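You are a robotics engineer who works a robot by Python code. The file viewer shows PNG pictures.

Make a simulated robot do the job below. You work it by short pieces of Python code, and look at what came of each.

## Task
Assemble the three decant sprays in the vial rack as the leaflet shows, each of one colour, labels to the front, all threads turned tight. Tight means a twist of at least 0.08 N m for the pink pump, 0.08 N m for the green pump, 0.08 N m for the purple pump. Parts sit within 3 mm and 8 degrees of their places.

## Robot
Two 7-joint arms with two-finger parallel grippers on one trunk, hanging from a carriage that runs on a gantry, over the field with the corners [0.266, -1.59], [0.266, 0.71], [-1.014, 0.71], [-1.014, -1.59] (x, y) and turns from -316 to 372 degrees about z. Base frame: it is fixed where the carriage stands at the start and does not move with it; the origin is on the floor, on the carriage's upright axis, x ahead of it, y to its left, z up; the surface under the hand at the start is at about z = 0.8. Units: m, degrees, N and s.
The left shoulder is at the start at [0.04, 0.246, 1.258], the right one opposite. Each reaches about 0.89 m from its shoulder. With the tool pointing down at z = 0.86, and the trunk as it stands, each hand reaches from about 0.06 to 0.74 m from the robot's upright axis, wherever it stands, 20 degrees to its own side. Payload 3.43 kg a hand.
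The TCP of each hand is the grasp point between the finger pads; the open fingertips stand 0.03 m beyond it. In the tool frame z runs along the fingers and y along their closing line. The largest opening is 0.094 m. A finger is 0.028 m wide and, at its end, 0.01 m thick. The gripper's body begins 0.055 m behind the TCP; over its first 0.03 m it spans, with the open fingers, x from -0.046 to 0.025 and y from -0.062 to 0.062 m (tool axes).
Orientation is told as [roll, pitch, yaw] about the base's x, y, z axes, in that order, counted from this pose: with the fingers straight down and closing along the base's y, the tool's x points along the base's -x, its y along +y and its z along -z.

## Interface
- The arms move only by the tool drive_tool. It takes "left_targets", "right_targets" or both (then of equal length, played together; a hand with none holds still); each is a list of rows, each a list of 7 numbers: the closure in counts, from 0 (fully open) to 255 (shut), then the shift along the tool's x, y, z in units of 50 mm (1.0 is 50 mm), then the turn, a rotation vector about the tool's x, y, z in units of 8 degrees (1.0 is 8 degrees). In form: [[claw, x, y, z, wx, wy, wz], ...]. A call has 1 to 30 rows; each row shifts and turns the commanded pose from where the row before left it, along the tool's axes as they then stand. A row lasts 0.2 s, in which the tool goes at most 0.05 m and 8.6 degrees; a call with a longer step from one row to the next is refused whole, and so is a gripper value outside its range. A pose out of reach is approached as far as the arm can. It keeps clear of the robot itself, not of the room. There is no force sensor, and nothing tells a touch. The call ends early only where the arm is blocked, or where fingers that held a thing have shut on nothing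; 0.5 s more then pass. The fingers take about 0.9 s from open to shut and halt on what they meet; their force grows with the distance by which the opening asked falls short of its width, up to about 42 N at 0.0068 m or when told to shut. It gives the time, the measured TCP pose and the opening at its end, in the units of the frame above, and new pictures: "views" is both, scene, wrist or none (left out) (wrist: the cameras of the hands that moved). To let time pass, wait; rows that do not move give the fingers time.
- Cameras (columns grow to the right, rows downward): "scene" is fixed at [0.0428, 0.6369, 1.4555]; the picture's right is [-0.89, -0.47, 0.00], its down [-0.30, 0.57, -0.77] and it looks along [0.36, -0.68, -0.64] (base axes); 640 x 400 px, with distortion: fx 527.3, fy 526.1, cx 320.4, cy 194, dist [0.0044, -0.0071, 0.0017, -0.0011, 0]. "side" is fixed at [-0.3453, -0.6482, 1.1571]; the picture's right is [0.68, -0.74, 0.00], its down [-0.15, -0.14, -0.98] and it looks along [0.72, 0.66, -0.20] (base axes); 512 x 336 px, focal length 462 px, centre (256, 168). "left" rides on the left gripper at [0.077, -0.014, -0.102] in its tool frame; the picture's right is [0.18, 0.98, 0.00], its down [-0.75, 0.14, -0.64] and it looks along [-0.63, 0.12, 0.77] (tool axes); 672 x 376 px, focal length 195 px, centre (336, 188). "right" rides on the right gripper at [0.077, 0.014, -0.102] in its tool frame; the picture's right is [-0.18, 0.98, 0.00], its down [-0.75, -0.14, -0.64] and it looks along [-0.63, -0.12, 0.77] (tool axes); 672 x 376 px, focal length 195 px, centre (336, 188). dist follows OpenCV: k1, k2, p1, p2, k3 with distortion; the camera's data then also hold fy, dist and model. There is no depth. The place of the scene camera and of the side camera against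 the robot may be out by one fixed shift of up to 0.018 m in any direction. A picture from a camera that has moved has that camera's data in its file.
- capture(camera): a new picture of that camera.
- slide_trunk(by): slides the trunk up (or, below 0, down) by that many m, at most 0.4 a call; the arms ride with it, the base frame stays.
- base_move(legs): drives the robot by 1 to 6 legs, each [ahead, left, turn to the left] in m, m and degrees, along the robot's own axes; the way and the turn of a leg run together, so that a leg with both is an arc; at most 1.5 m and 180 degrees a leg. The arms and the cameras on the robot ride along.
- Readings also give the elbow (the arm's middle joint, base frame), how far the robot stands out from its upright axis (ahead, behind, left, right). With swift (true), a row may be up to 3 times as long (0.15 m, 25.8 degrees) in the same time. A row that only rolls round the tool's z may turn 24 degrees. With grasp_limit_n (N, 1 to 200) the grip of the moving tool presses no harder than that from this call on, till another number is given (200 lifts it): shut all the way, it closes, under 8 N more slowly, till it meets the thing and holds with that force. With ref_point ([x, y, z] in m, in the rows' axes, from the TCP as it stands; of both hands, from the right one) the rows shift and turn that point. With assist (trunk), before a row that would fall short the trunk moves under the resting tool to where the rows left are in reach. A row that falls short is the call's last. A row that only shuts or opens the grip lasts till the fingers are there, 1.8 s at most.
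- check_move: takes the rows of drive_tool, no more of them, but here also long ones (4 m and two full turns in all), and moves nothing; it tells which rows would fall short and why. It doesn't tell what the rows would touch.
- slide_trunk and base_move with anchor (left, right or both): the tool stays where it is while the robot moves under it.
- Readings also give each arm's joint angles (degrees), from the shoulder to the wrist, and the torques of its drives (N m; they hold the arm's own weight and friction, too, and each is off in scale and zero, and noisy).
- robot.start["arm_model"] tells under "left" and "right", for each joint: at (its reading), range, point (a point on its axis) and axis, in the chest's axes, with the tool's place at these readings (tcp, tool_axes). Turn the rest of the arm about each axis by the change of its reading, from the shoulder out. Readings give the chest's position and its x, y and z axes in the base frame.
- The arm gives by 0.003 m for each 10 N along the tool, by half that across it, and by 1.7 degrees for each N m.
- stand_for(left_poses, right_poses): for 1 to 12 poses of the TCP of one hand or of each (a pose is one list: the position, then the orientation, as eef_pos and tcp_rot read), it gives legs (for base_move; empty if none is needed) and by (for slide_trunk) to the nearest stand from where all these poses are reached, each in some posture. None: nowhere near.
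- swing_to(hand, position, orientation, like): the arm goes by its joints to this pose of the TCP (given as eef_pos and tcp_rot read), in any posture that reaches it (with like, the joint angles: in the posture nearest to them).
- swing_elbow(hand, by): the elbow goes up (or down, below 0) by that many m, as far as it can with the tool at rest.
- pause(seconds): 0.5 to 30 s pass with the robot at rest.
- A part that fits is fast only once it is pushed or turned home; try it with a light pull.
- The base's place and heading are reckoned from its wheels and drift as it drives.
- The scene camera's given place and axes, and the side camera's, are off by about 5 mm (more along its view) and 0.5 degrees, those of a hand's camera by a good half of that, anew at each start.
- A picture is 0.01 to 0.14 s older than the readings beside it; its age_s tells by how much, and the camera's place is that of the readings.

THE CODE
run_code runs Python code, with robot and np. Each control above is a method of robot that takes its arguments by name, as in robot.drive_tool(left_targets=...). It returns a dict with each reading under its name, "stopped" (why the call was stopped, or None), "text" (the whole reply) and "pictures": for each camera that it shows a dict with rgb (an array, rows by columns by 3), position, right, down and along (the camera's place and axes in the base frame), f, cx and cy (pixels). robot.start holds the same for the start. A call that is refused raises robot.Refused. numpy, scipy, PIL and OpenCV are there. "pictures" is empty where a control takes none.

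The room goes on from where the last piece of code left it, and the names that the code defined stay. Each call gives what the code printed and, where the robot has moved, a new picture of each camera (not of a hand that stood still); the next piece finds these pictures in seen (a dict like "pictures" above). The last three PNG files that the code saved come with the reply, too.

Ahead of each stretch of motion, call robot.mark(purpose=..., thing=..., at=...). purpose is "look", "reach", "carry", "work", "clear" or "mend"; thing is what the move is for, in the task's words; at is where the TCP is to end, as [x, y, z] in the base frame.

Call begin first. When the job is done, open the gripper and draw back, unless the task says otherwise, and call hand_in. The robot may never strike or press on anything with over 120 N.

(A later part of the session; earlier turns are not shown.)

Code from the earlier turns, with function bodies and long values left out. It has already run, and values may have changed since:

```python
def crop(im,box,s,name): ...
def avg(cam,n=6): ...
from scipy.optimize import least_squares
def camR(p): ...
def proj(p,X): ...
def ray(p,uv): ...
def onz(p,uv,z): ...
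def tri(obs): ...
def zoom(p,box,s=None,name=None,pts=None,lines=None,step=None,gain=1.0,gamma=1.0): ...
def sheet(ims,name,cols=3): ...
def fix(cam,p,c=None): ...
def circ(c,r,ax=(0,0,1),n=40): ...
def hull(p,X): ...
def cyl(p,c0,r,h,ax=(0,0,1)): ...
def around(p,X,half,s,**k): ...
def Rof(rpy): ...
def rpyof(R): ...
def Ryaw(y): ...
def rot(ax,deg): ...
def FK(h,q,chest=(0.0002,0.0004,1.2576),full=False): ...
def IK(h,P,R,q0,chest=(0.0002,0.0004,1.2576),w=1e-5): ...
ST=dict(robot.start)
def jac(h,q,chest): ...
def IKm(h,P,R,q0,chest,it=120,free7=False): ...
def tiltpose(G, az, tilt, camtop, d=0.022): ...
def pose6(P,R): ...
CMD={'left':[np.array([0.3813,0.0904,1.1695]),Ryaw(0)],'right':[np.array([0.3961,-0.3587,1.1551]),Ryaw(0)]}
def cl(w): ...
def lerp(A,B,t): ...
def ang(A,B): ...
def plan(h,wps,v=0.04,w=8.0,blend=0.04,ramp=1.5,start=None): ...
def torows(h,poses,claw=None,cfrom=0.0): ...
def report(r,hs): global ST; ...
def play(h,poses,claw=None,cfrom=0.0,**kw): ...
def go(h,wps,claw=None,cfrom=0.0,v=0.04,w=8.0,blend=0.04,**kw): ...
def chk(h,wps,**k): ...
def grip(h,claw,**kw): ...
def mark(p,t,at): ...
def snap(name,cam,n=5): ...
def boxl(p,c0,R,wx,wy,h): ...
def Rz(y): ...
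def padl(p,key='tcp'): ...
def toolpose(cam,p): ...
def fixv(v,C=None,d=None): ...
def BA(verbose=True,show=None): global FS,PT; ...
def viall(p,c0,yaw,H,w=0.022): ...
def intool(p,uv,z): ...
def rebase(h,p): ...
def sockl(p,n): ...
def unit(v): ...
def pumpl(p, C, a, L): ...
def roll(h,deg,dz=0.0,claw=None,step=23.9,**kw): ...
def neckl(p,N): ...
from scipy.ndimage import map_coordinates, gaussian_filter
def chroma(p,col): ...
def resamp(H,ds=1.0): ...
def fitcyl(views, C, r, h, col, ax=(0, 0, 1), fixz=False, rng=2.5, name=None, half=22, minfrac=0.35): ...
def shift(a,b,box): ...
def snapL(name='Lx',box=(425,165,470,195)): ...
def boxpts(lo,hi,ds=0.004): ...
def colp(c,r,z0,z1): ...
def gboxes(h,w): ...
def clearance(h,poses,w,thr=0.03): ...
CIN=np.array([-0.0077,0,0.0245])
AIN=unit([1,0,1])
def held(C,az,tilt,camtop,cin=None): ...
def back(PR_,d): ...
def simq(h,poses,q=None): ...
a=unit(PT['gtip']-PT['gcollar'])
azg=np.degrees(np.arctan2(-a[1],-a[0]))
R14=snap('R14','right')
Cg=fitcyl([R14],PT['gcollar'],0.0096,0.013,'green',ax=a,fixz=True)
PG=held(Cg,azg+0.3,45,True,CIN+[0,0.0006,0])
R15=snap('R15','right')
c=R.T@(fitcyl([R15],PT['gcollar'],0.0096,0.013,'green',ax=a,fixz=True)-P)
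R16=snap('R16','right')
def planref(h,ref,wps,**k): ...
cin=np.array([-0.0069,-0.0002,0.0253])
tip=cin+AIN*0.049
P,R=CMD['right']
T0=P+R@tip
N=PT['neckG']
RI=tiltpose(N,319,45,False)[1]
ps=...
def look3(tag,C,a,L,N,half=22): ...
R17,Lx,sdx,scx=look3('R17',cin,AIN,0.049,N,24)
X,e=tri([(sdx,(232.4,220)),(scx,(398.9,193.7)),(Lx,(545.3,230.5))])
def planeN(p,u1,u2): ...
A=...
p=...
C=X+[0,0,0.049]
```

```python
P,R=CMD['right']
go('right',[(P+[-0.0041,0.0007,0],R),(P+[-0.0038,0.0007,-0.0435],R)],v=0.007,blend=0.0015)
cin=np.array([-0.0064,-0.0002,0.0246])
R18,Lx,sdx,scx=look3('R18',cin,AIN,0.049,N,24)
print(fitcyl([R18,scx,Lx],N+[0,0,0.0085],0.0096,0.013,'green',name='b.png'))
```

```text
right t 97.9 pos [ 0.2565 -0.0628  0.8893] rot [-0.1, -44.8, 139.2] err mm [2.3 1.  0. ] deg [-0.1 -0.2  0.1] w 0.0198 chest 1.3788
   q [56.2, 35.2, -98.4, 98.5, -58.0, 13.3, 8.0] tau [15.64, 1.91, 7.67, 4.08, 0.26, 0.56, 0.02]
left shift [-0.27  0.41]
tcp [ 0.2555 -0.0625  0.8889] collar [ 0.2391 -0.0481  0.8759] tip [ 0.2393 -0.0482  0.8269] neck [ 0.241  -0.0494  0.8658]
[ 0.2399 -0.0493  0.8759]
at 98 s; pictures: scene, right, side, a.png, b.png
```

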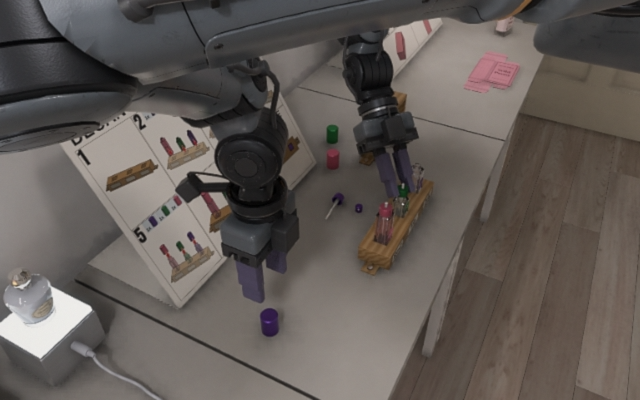

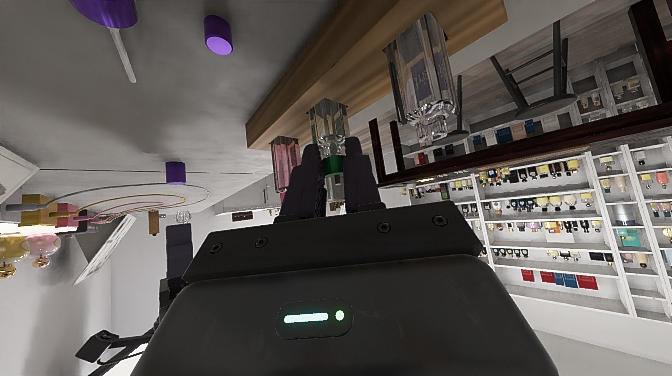

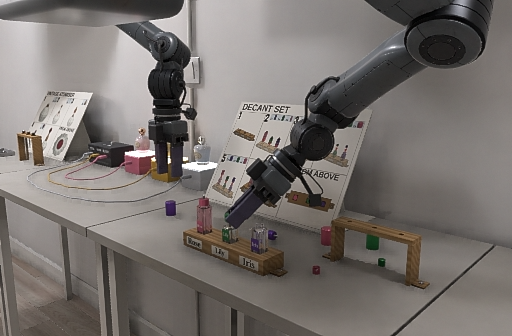

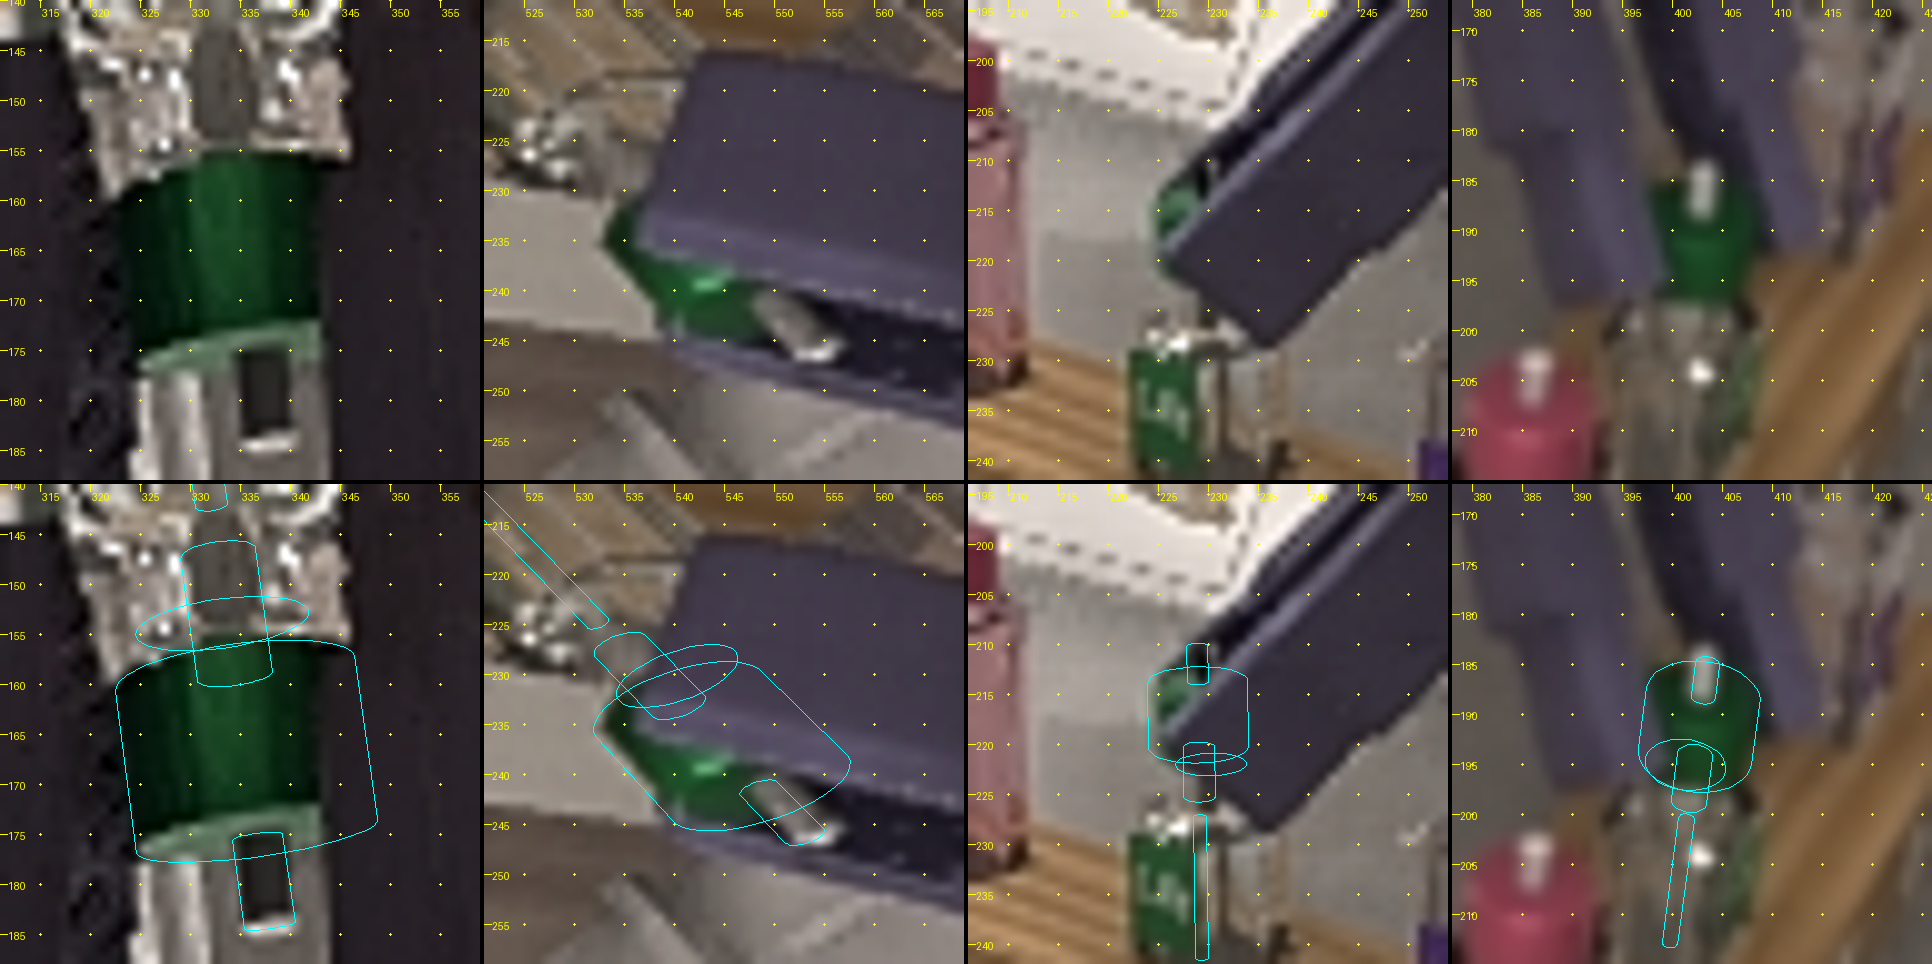

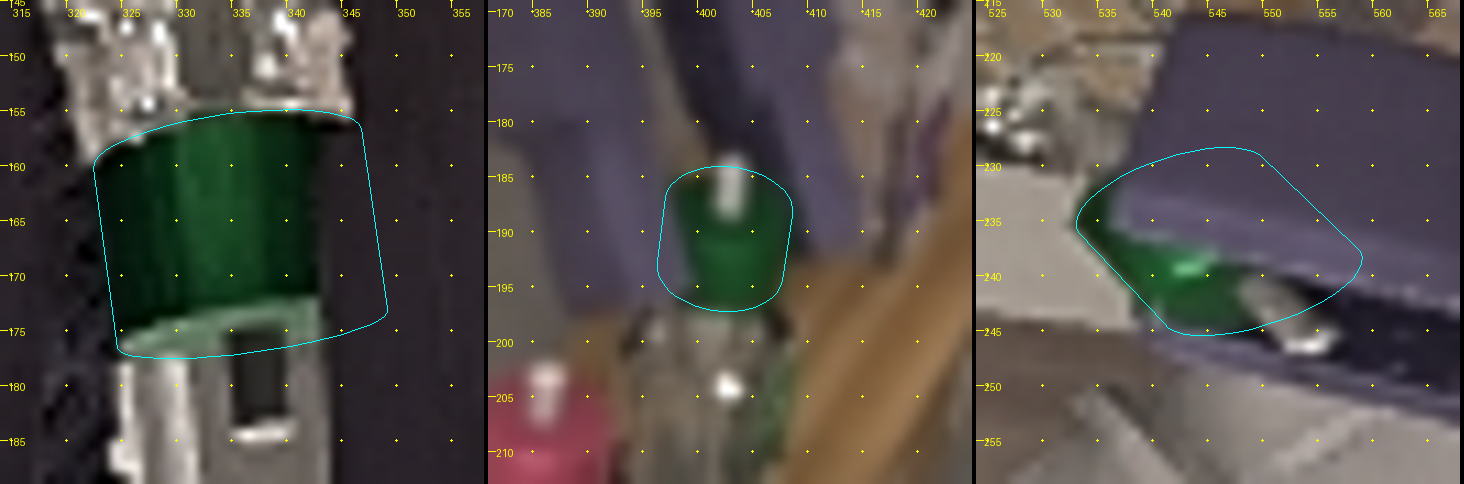

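```python
P,R=CMD['right']
play('right',[(P+[0.001,-0.0001,-0.001],R),(P+[0.001,-0.0001,-0.003],R),(P+[0.001,-0.0001,-0.0046],R)])
grip('right',cl(0.034))
R19,Lx,sdx,scx=look3('R19',cin,AIN,0.049,N,24)
print(fitcyl([R19,scx,Lx],N+[0,0,0.003],0.0096,0.013,'green',name='b.png',rng=4))
```

```text
right t 98.7 pos [ 0.2567 -0.063   0.8869] rot [0.1, -45.1, 139.3] err mm [1.5 0.9 2.2] deg [0.  0.1 0.4] w 0.0198 chest 1.379
   q [56.0, 34.7, -98.5, 97.5, -58.0, 13.9, 7.5] tau [14.26, 1.53, 5.98, 1.82, 0.46, -0.83, 0.01]
right t 99.5 pos [ 0.2565 -0.063   0.8835] rot [0.2, -45.3, 139.2] err mm [ 1.3  0.9 -1.2] deg [0.1 0.3 0.3] w 0.0338 chest 1.3787
   q [55.8, 34.5, -98.6, 97.0, -57.9, 14.0, 7.2] tau [16.57, 1.93, 7.87, 4.22, 0.31, 0.58, 0.1]
left shift [-0.28  0.36]
tcp [ 0.2559 -0.0628  0.8835] collar [ 0.2393 -0.0484  0.8707] tip [ 0.2391 -0.0483  0.8217] neck [ 0.241  -0.0494  0.8658]
[ 0.2421 -0.0515  0.8718]
at 100 s; pictures: scene, right, side, a.png, b.png
```

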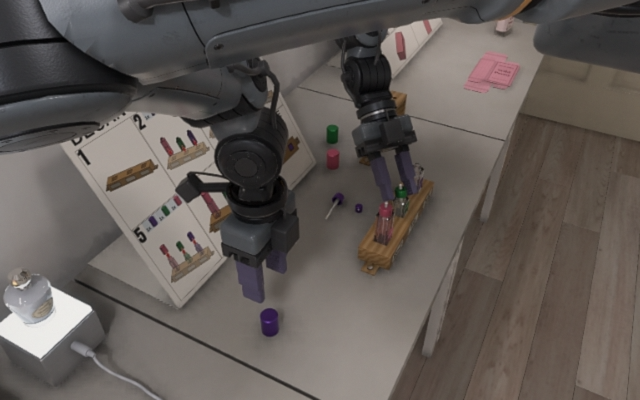

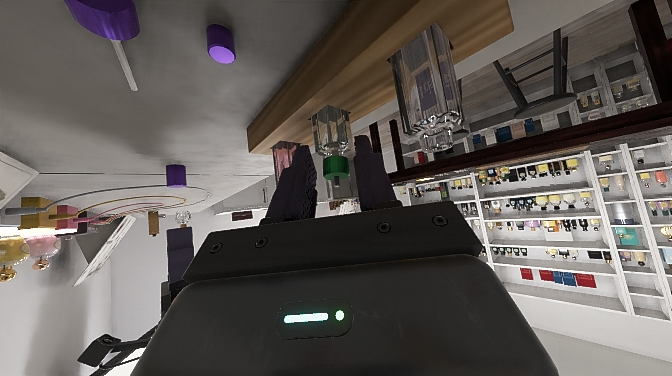

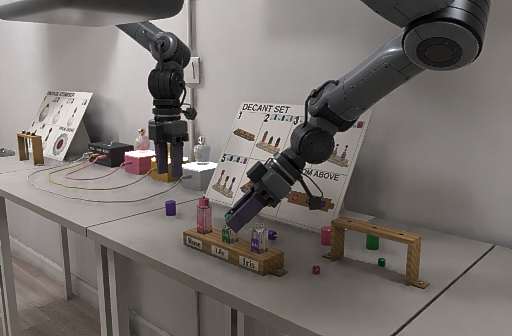

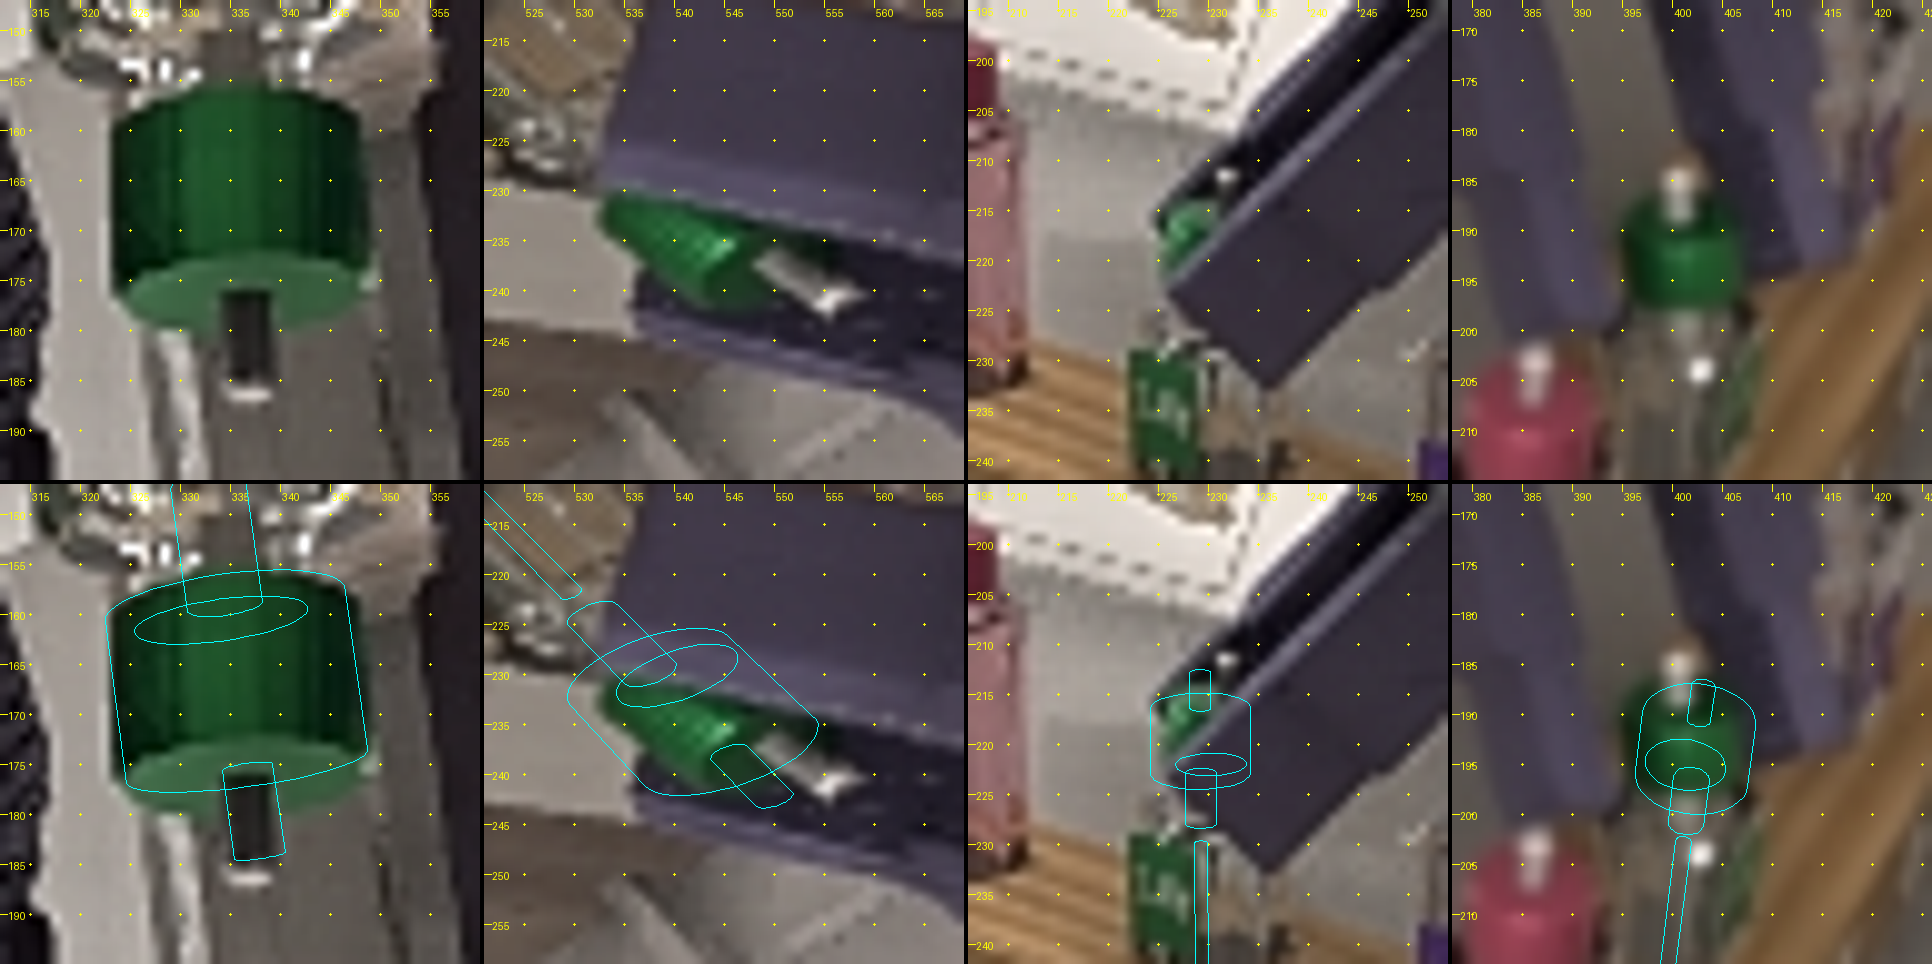

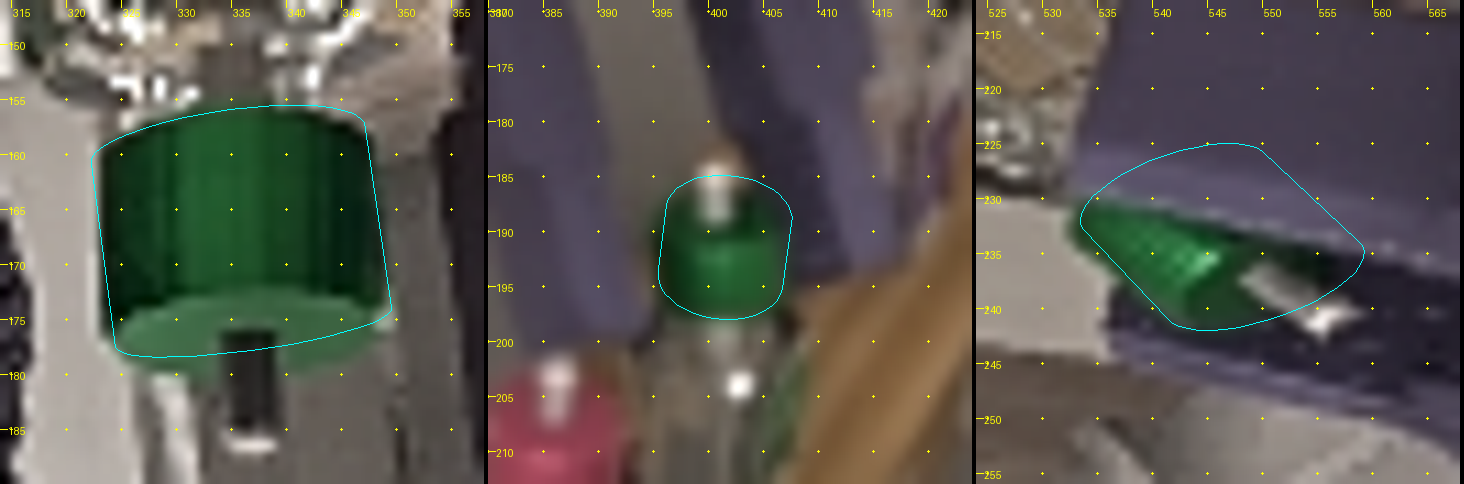

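```python
def fitcyl5(views,C,r,h,col,ax=(0,0,1),rng=3,name=None,half=22):
    x=np.r_[C,np.array(ax[:2])/ax[2]];F=[chroma(p,col) for p in views]
    def pts(x):
        a=unit([x[3],x[4],1]);return np.r_[circ(x[:3]-a*h/2,r,a),circ(x[:3]+a*h/2,r,a)]
    for it in range(5):
        D=[]
        for p,f in zip(views,F):
            Q,n=resamp(hull(p,pts(x)));ts=np.arange(-rng,rng+.01,0.1) if it<2 else np.arange(-1.5,1.51,0.1)
            S=lambda o:map_coordinates(f,[Q[:,1,None]+n[:,1,None]*(ts+o)-.5,Q[:,0,None]+n[:,0,None]*(ts+o)-.5],order=1)
            g=S(-0.8)+S(-0.4)-S(0.4)-S(0.8);k=g.argmax(1);gm=g.max(1);ok=(k>0)&(k<len(ts)-1)&(gm>0.35*np.percentile(gm,85))
            D.append((Q[ok]+n[ok]*ts[k[ok],None],n[ok]))
        res=lambda x:np.concatenate([(proj(p,pts(x))@n.T).max(0)-(E*n).sum(1) for p,(E,n) in zip(views,D)])
        x=least_squares(res,x,loss='cauchy',f_scale=0.4,x_scale=[1e-3]*3+[0.05]*2).x
    a=unit([x[3],x[4],1])
    if name: sheet([around(p,x[:3],half,int(490/2/half),gain=1.4,lines=pumpl(p,x[:3],-a,0.049)) for p in views],name,4)
    return x[:3],a
C,a=fitcyl5([R19,scx,Lx],(0.2421,-0.0505,0.8715),0.0096,0.013,'green',ax=(0.15,0,1),name='a.png');print(C,a,np.degrees(np.arccos(a[2])),np.degrees(np.arctan2(a[1],a[0])))
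X,e=tri([(sdx,(231.8,211.5)),(scx,(400.6,185)),(Lx,(555.8,240.8))]);print(X,e,X-N)
```

```text
[ 0.2417 -0.0512  0.8725] [ 0.1551 -0.0347  0.9873] 9.144310358820428 -12.608972427922028
[ 0.2449 -0.0499  0.8857] [array([0. , 0.1]), array([-0.2,  0.1]), array([0.2, 0.4])] [ 0.0039 -0.0005  0.0199]
at 100 s; pictures: a.png
```

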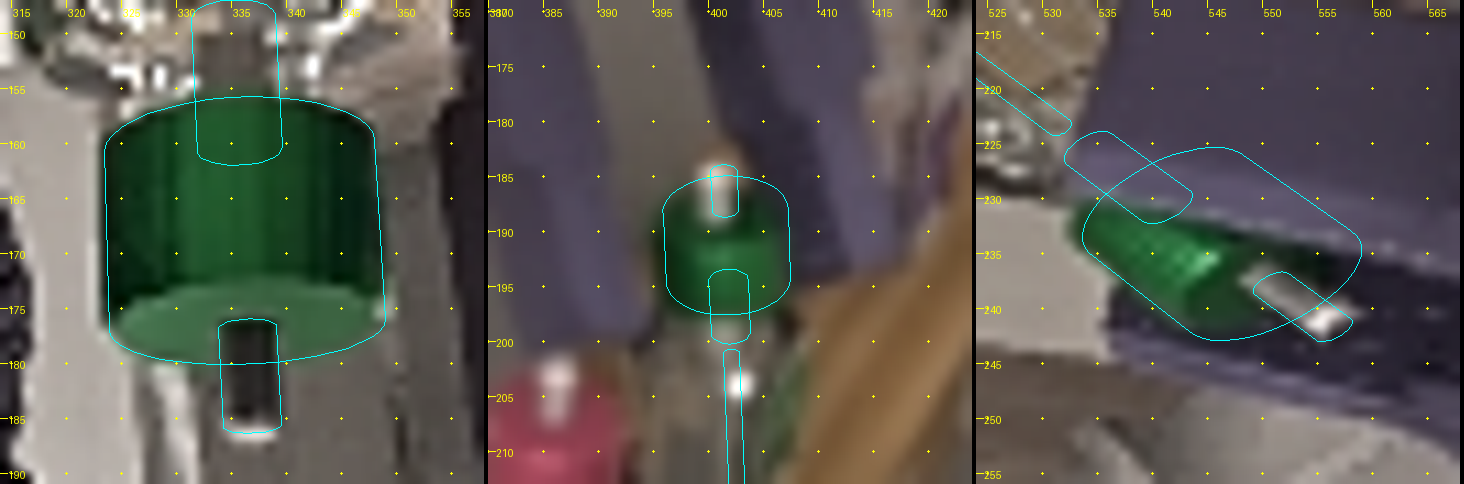

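```python
CMD['right'][0]=R19['tcp'][0]+[0.0005,-0.0003,0.0005]
C=np.array([0.2422,-0.0498,0.8722])
P,R=CMD['right'];c0=R.T@(C-P);print(c0)
def upright(C,c0,az0,az1,n,c1=np.array([0,0,0.0257]),lift=0.008,tf=0.6):
    ps=[]
    k=np.arange(n)+.5; sp=np.minimum(1,np.minimum(k,n-k)/1.5+0.1);ts=np.cumsum(sp)/sp.sum()
    for t in ts:
        u=min(1,t/tf); ta=(t*0.75 if t<tf else tf*0.75+(t-tf)*(1-tf*0.75)/(1-tf))
        R=tiltpose(C,az0+(az1-az0)*ta,45*(1-u),False)[1]
        ps.append((C-R@(c0+(c1-c0)*u)+[0,0,lift*np.sin(np.pi*t)**0.7 if t<0.999 else 0],R))
    return ps
ps=upright(C,c0,319,440,20)
print(max(ang(a_[1],b_[1]) for a_,b_ in zip([CMD['right']]+ps,ps)));clearance('right',ps,0.034);simq('right',ps)
mark('reach','green pump',ps[-1][0])
play('right',ps)
R20=snap('R20','right');Lx=snapL();sdx=snap('sdx','side');scx=snap('scx','scene');print(R20['tcp'][0])
C,a=fitcyl5([R20,scx,Lx],C,0.0096,0.013,'green',ax=a,name='a.png');print(C,a,np.degrees(np.arccos(a[2])),np.degrees(np.arctan2(a[1],a[0])))
zoom(R20,(295,110,375,190),10,'b.png',gain=1.4,lines=sockl(R20,'green'))
```

```text
[-0.0054 -0.0008  0.022 ]
8.818462897526516
20 rows; clearance mm {'rack': (26.6, 'tip-', 0), 'stand': (20.6, 'cam', 0), 'pinkv': (29.5, 'fing-', 12), 'greenv': (3.6, 'tip-', 0), 'purplev': (16.8, 'fing+', 0)}
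q [  78.    9. -124.  117.  -62.  -26.  -66.] margins [27, 26, 25, 25, 25, 24, 24, 23, 23, 23, 22, 22, 22, 22, 22, 22, 22, 22, 22, 22]
right t 104.0 pos [ 0.244  -0.0486  0.8995] rot [0.2, 0.0, -99.9] err mm [1.8 1.2 1.6] deg [-0.  -0.2  0.1] w 0.0338 chest 1.3783
   q [77.4, 10.0, -122.9, 116.9, -63.4, -26.6, -65.8] tau [16.38, -0.2, 7.45, 3.25, -0.03, -0.1, 0.03]
left shift [-0.27  0.39]
[ 0.2433 -0.0492  0.8993]
[ 0.2423 -0.0498  0.8714] [ 0.1544 -0.1321  0.9791] 11.724797806901675 -40.54512015774647
at 104 s; pictures: scene, right, side, a.png, b.png
```

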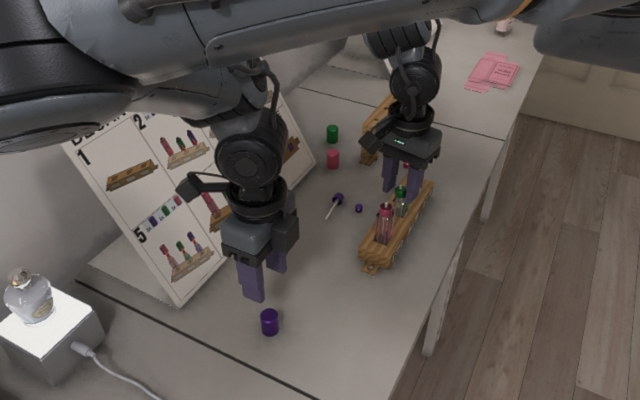

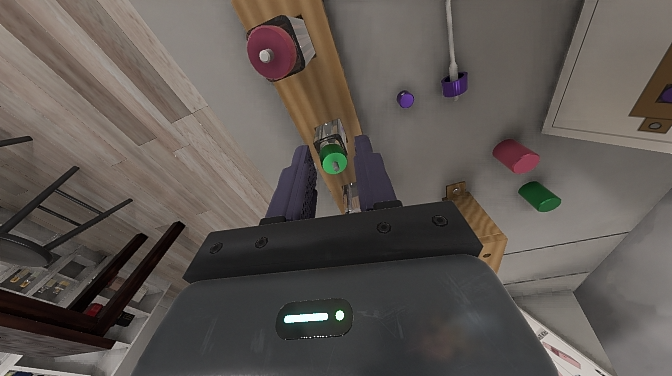

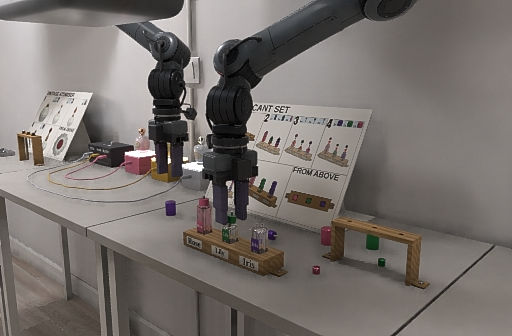

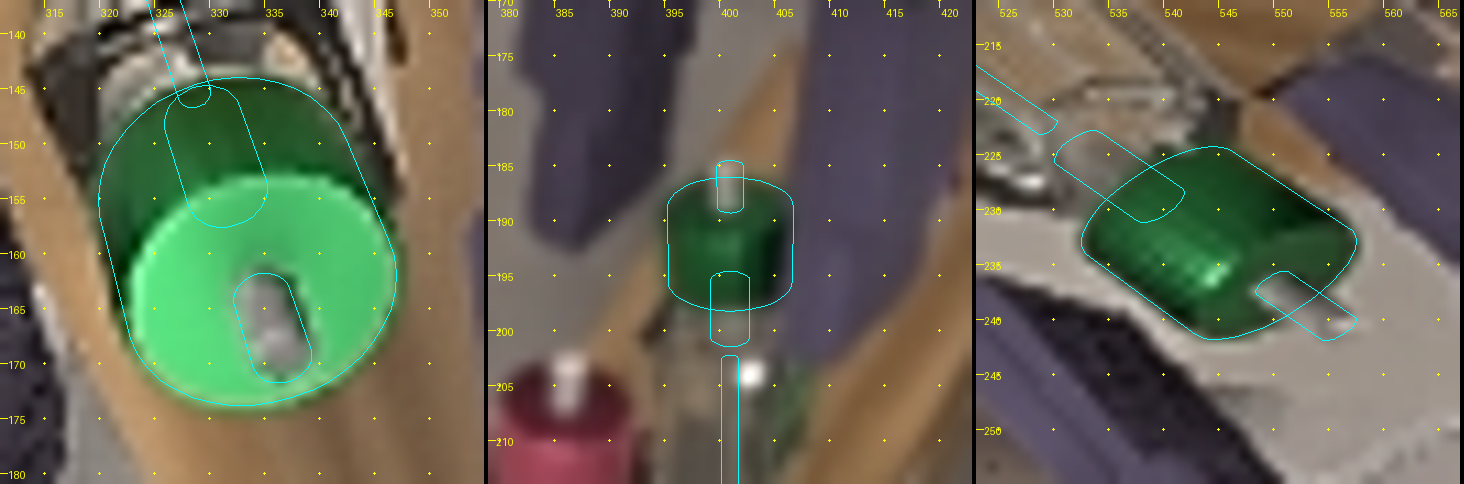

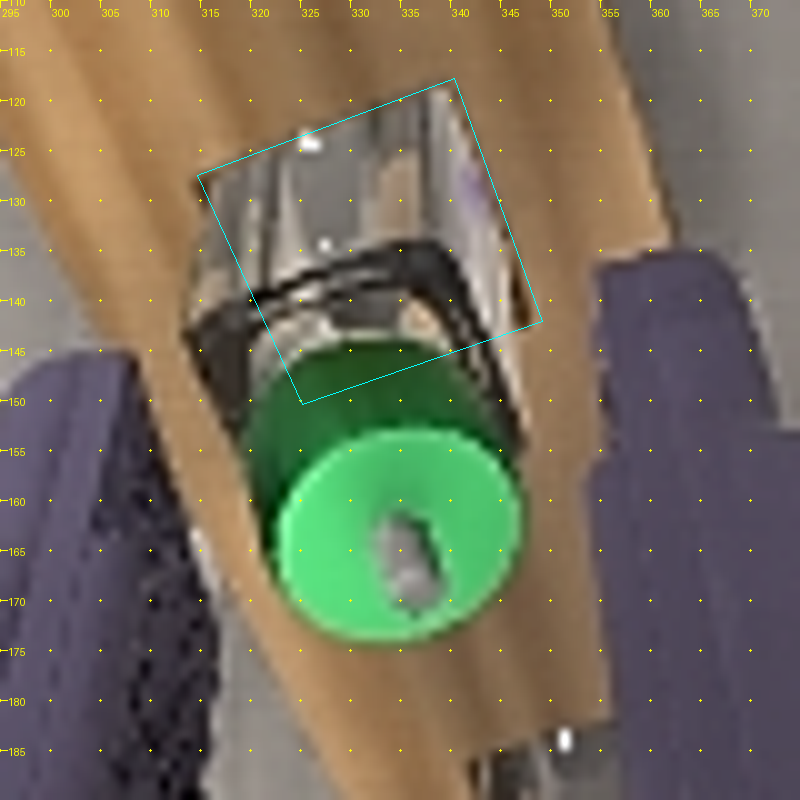

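```python
rebase('right',R20);P,R=CMD['right']
T=np.array([0.2411,-0.0494,0.8973])
play('right',[(T,R)]*2,255,cfrom=0.5,grasp_limit_n=14)
R21=snap('R21','right');Lx=snapL();sdx=snap('sdx','side');scx=snap('scx','scene');print(R21['tcp'][0])
C,a=fitcyl5([R21,scx,Lx],(0.241,-0.0494,0.8715),0.0096,0.013,'green',name='a.png');print(C,a,np.degrees(np.arccos(a[2])),np.degrees(np.arctan2(a[1],a[0])))
zoom(R21,(295,110,375,190),10,'b.png',gain=1.4,lines=sockl(R21,'green'))
```

```text
right t 105.7 pos [ 0.2397 -0.0506  0.8968] rot [0.2, 0.0, -99.9] err mm [-1.4 -1.2 -0.5] deg [-0.  -0.2  0.1] w 0.02 chest 1.3783
   q [76.9, 9.8, -123.2, 116.7, -63.2, -27.2, -65.8] tau [15.79, -0.67, 7.3, 3.05, 0.0, -0.06, 0.03]
left shift [-0.26  0.37]
[ 0.2396 -0.05    0.8969]
[ 0.2398 -0.0496  0.8686] [-0.022  -0.0472  0.9986] 2.983762022888476 -115.05998513240408
at 106 s; pictures: scene, right, side, a.png, b.png
```

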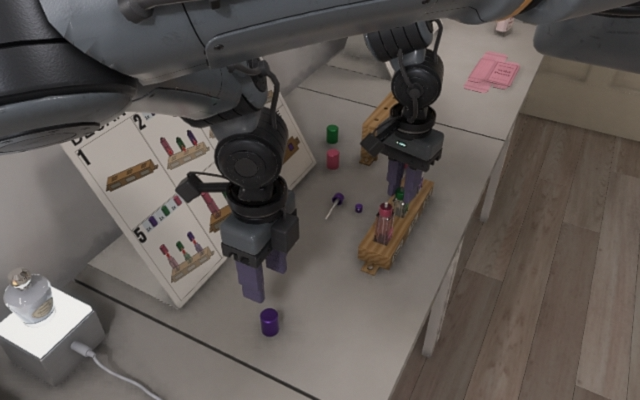

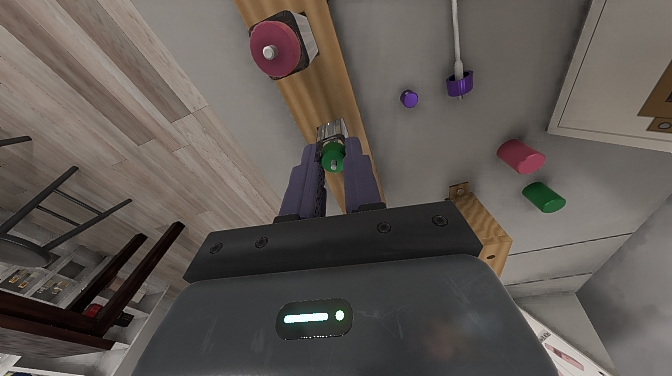

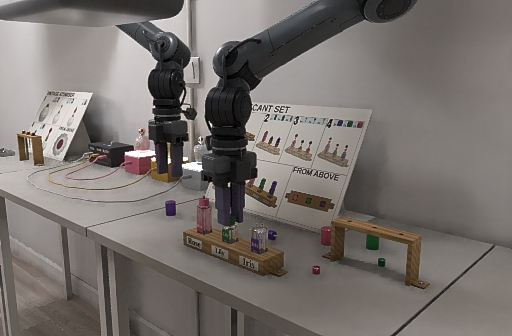

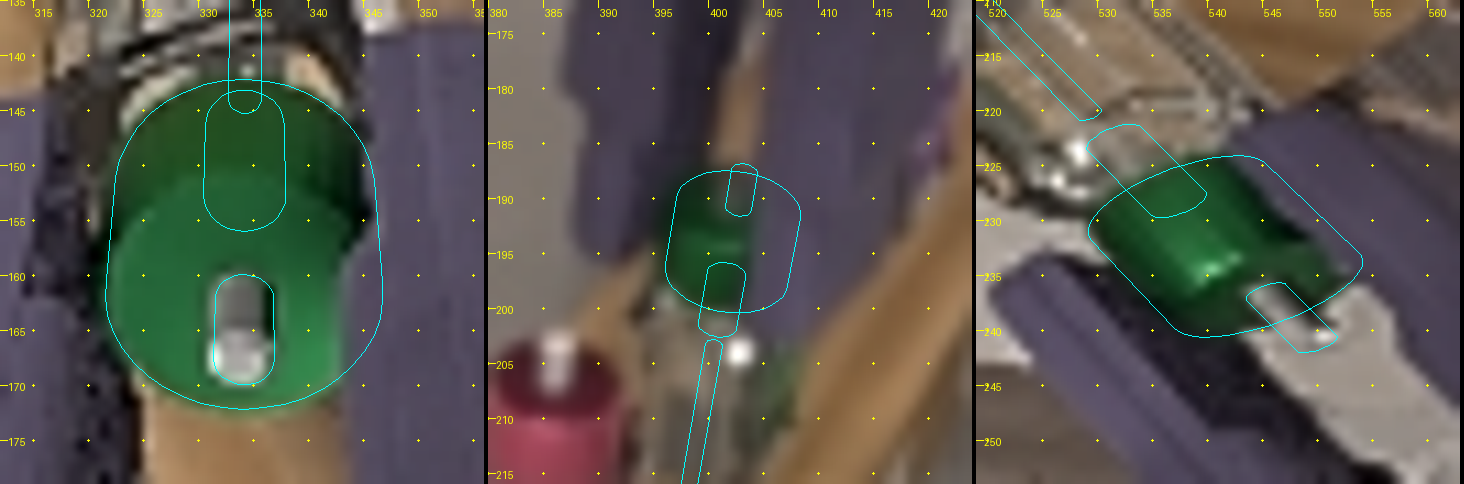

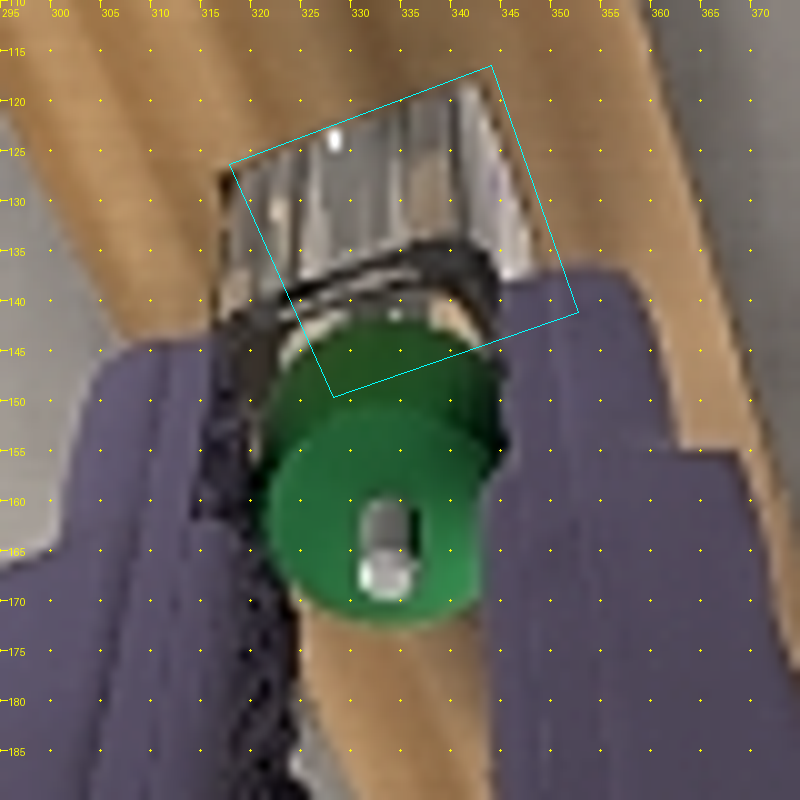

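```python
def stroke(deg,dz0,dz,**kw):
    n=int(np.ceil(abs(deg)/23.9));P,R=CMD['right']
    return play('right',[(P+[0,0,dz0],R)]*(dz0!=0)+[(P+np.array([0,0,dz0+dz*(i+1)/n]),R@rot((0,0,1),deg*(i+1)/n)) for i in range(n)],**kw)
def meas(tag,C,col,sock):
    p=snap(tag,'right');l=snapL();s=snap('sdx','side');c=snap('scx','scene')
    X=fitcyl([p,l,s,c],C,0.0096,0.013,col,name='a.png');P,R=p['tcp'];print('collar',X,'tcp',P,'in tool',R.T@(fitcyl([p],X,0.0096,0.013,col,fixz=True)-P))
    zoom(p,(295,105,375,185),10,'b.png',gain=1.4,lines=sockl(p,sock));return p,X
mark('work','green pump',(0.2411,-0.0494,0.889))
stroke(225,-0.002,-0.0012)
grip('right',cl(0.030))
R22,X=meas('R22',(0.241,-0.0494,0.867),'green','green')
```

```text
right t 108.3 pos [ 0.2421 -0.0498  0.8952] rot [0.1, -0.2, 34.8] err mm [ 1.  -0.4  1.1] deg [ 0.2 -0.1 -0.2] w 0.02 chest 1.3788
   q [67.7, 15.0, -113.2, 115.2, -72.4, -31.8, 154.9] tau [13.64, -0.41, 6.36, 3.5, -0.02, 0.24, 0.11]
right t 109.4 pos [ 0.2415 -0.049   0.894 ] rot [0.0, 0.0, 35.1] err mm [ 0.4  0.4 -0.1] deg [0.  0.  0.1] w 0.03 chest 1.3788
   q [67.5, 15.0, -113.3, 115.1, -72.3, -31.9, 154.5] tau [15.04, -1.64, 7.75, 3.62, 0.05, 0.02, 0.0]
left shift [-0.26  0.38]
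collar [ 0.2407 -0.0489  0.8674] tcp [ 0.24   -0.049   0.8933] in tool [-0.0005 -0.0003  0.026 ]
at 109 s; pictures: scene, right, side, a.png, b.png
```

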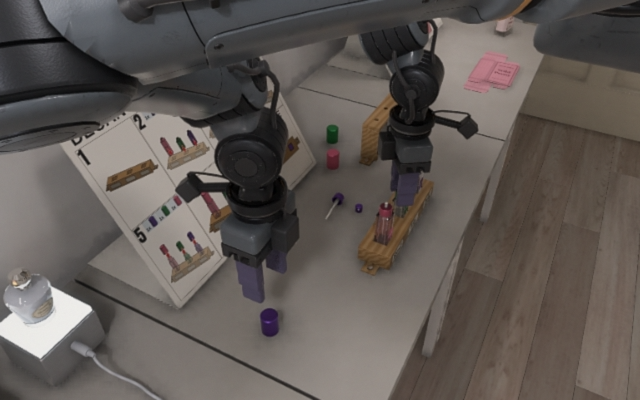

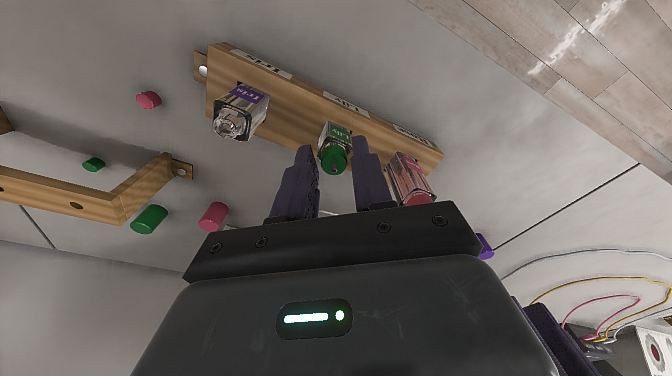

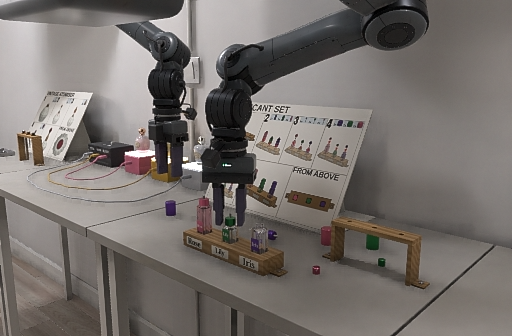

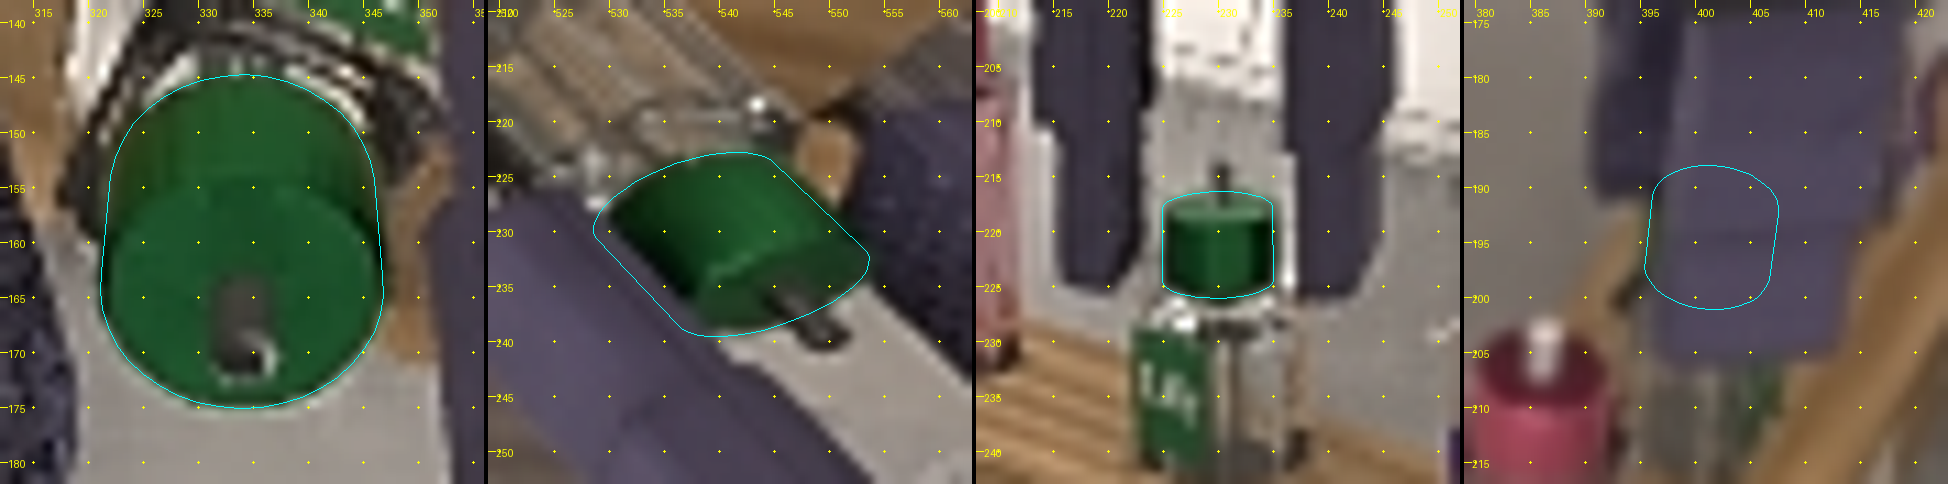

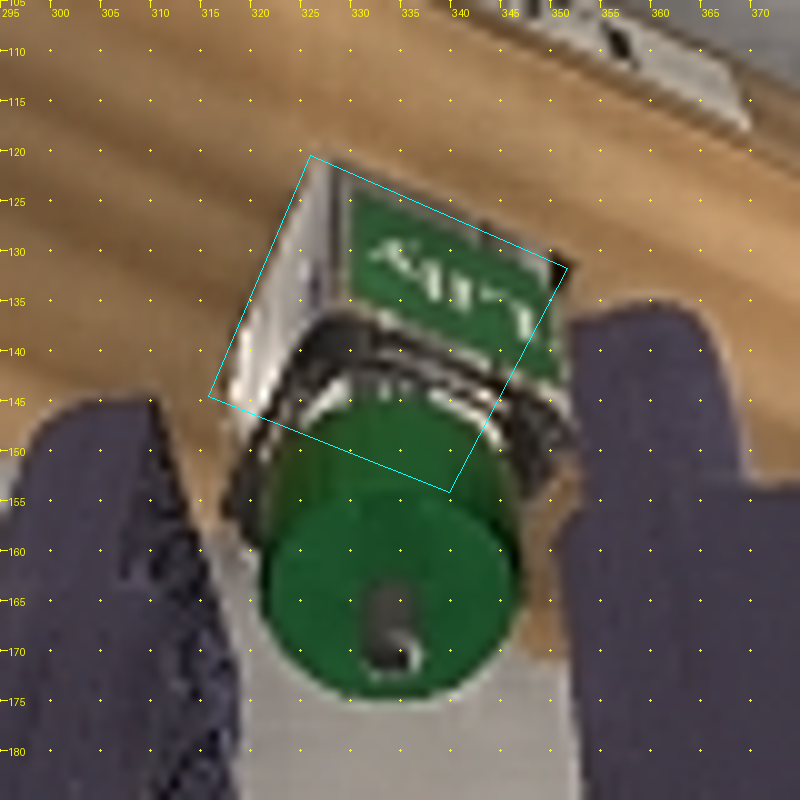

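```python
roll('right',-325,-0.001)
grip('right',255,grasp_limit_n=20)
stroke(325,0,-0.0024)
tau=ST['right_joint torques'][6]
R23,X=meas('R23',(0.241,-0.0494,0.8655),'green','green')
```

```text
right t 112.8 pos [ 0.2412 -0.0511  0.8925] rot [0.0, 0.2, 0.2] err mm [ 0.1 -1.7 -0.6] deg [-0.   0.2  0.2] w 0.03 chest 1.3784
   q [86.1, 1.9, -134.2, 117.1, -50.4, -22.0, -161.4] tau [16.73, -0.76, 7.02, 2.86, -0.07, -0.04, 0.1]
right t 114.1 pos [ 0.2409 -0.0508  0.8929] rot [0.0, 0.1, 0.3] err mm [-0.2 -1.4 -0.2] deg [-0.   0.1  0.3] w 0.0195 chest 1.3784
   q [86.2, 1.8, -134.2, 117.2, -50.5, -22.1, -161.4] tau [16.24, 0.0, 6.65, 2.34, -0.05, -0.03, 0.05]
right t 117.3 pos [ 0.242  -0.0502  0.8919] rot [0.1, -0.2, 34.9] err mm [ 0.9 -0.8  1.2] deg [ 0.2 -0.1 -0.1] w 0.0195 chest 1.3784
   q [65.0, 16.1, -110.8, 114.4, -74.3, -33.3, 153.2] tau [14.65, 0.13, 6.84, 2.84, -0.14, -0.07, 0.07]
left shift [-0.23  0.35]
collar [ 0.2407 -0.0501  0.8656] tcp [ 0.2405 -0.0501  0.8912] in tool [-0.0001 -0.0002  0.0256]
at 117 s; pictures: scene, right, side, a.png, b.png
```

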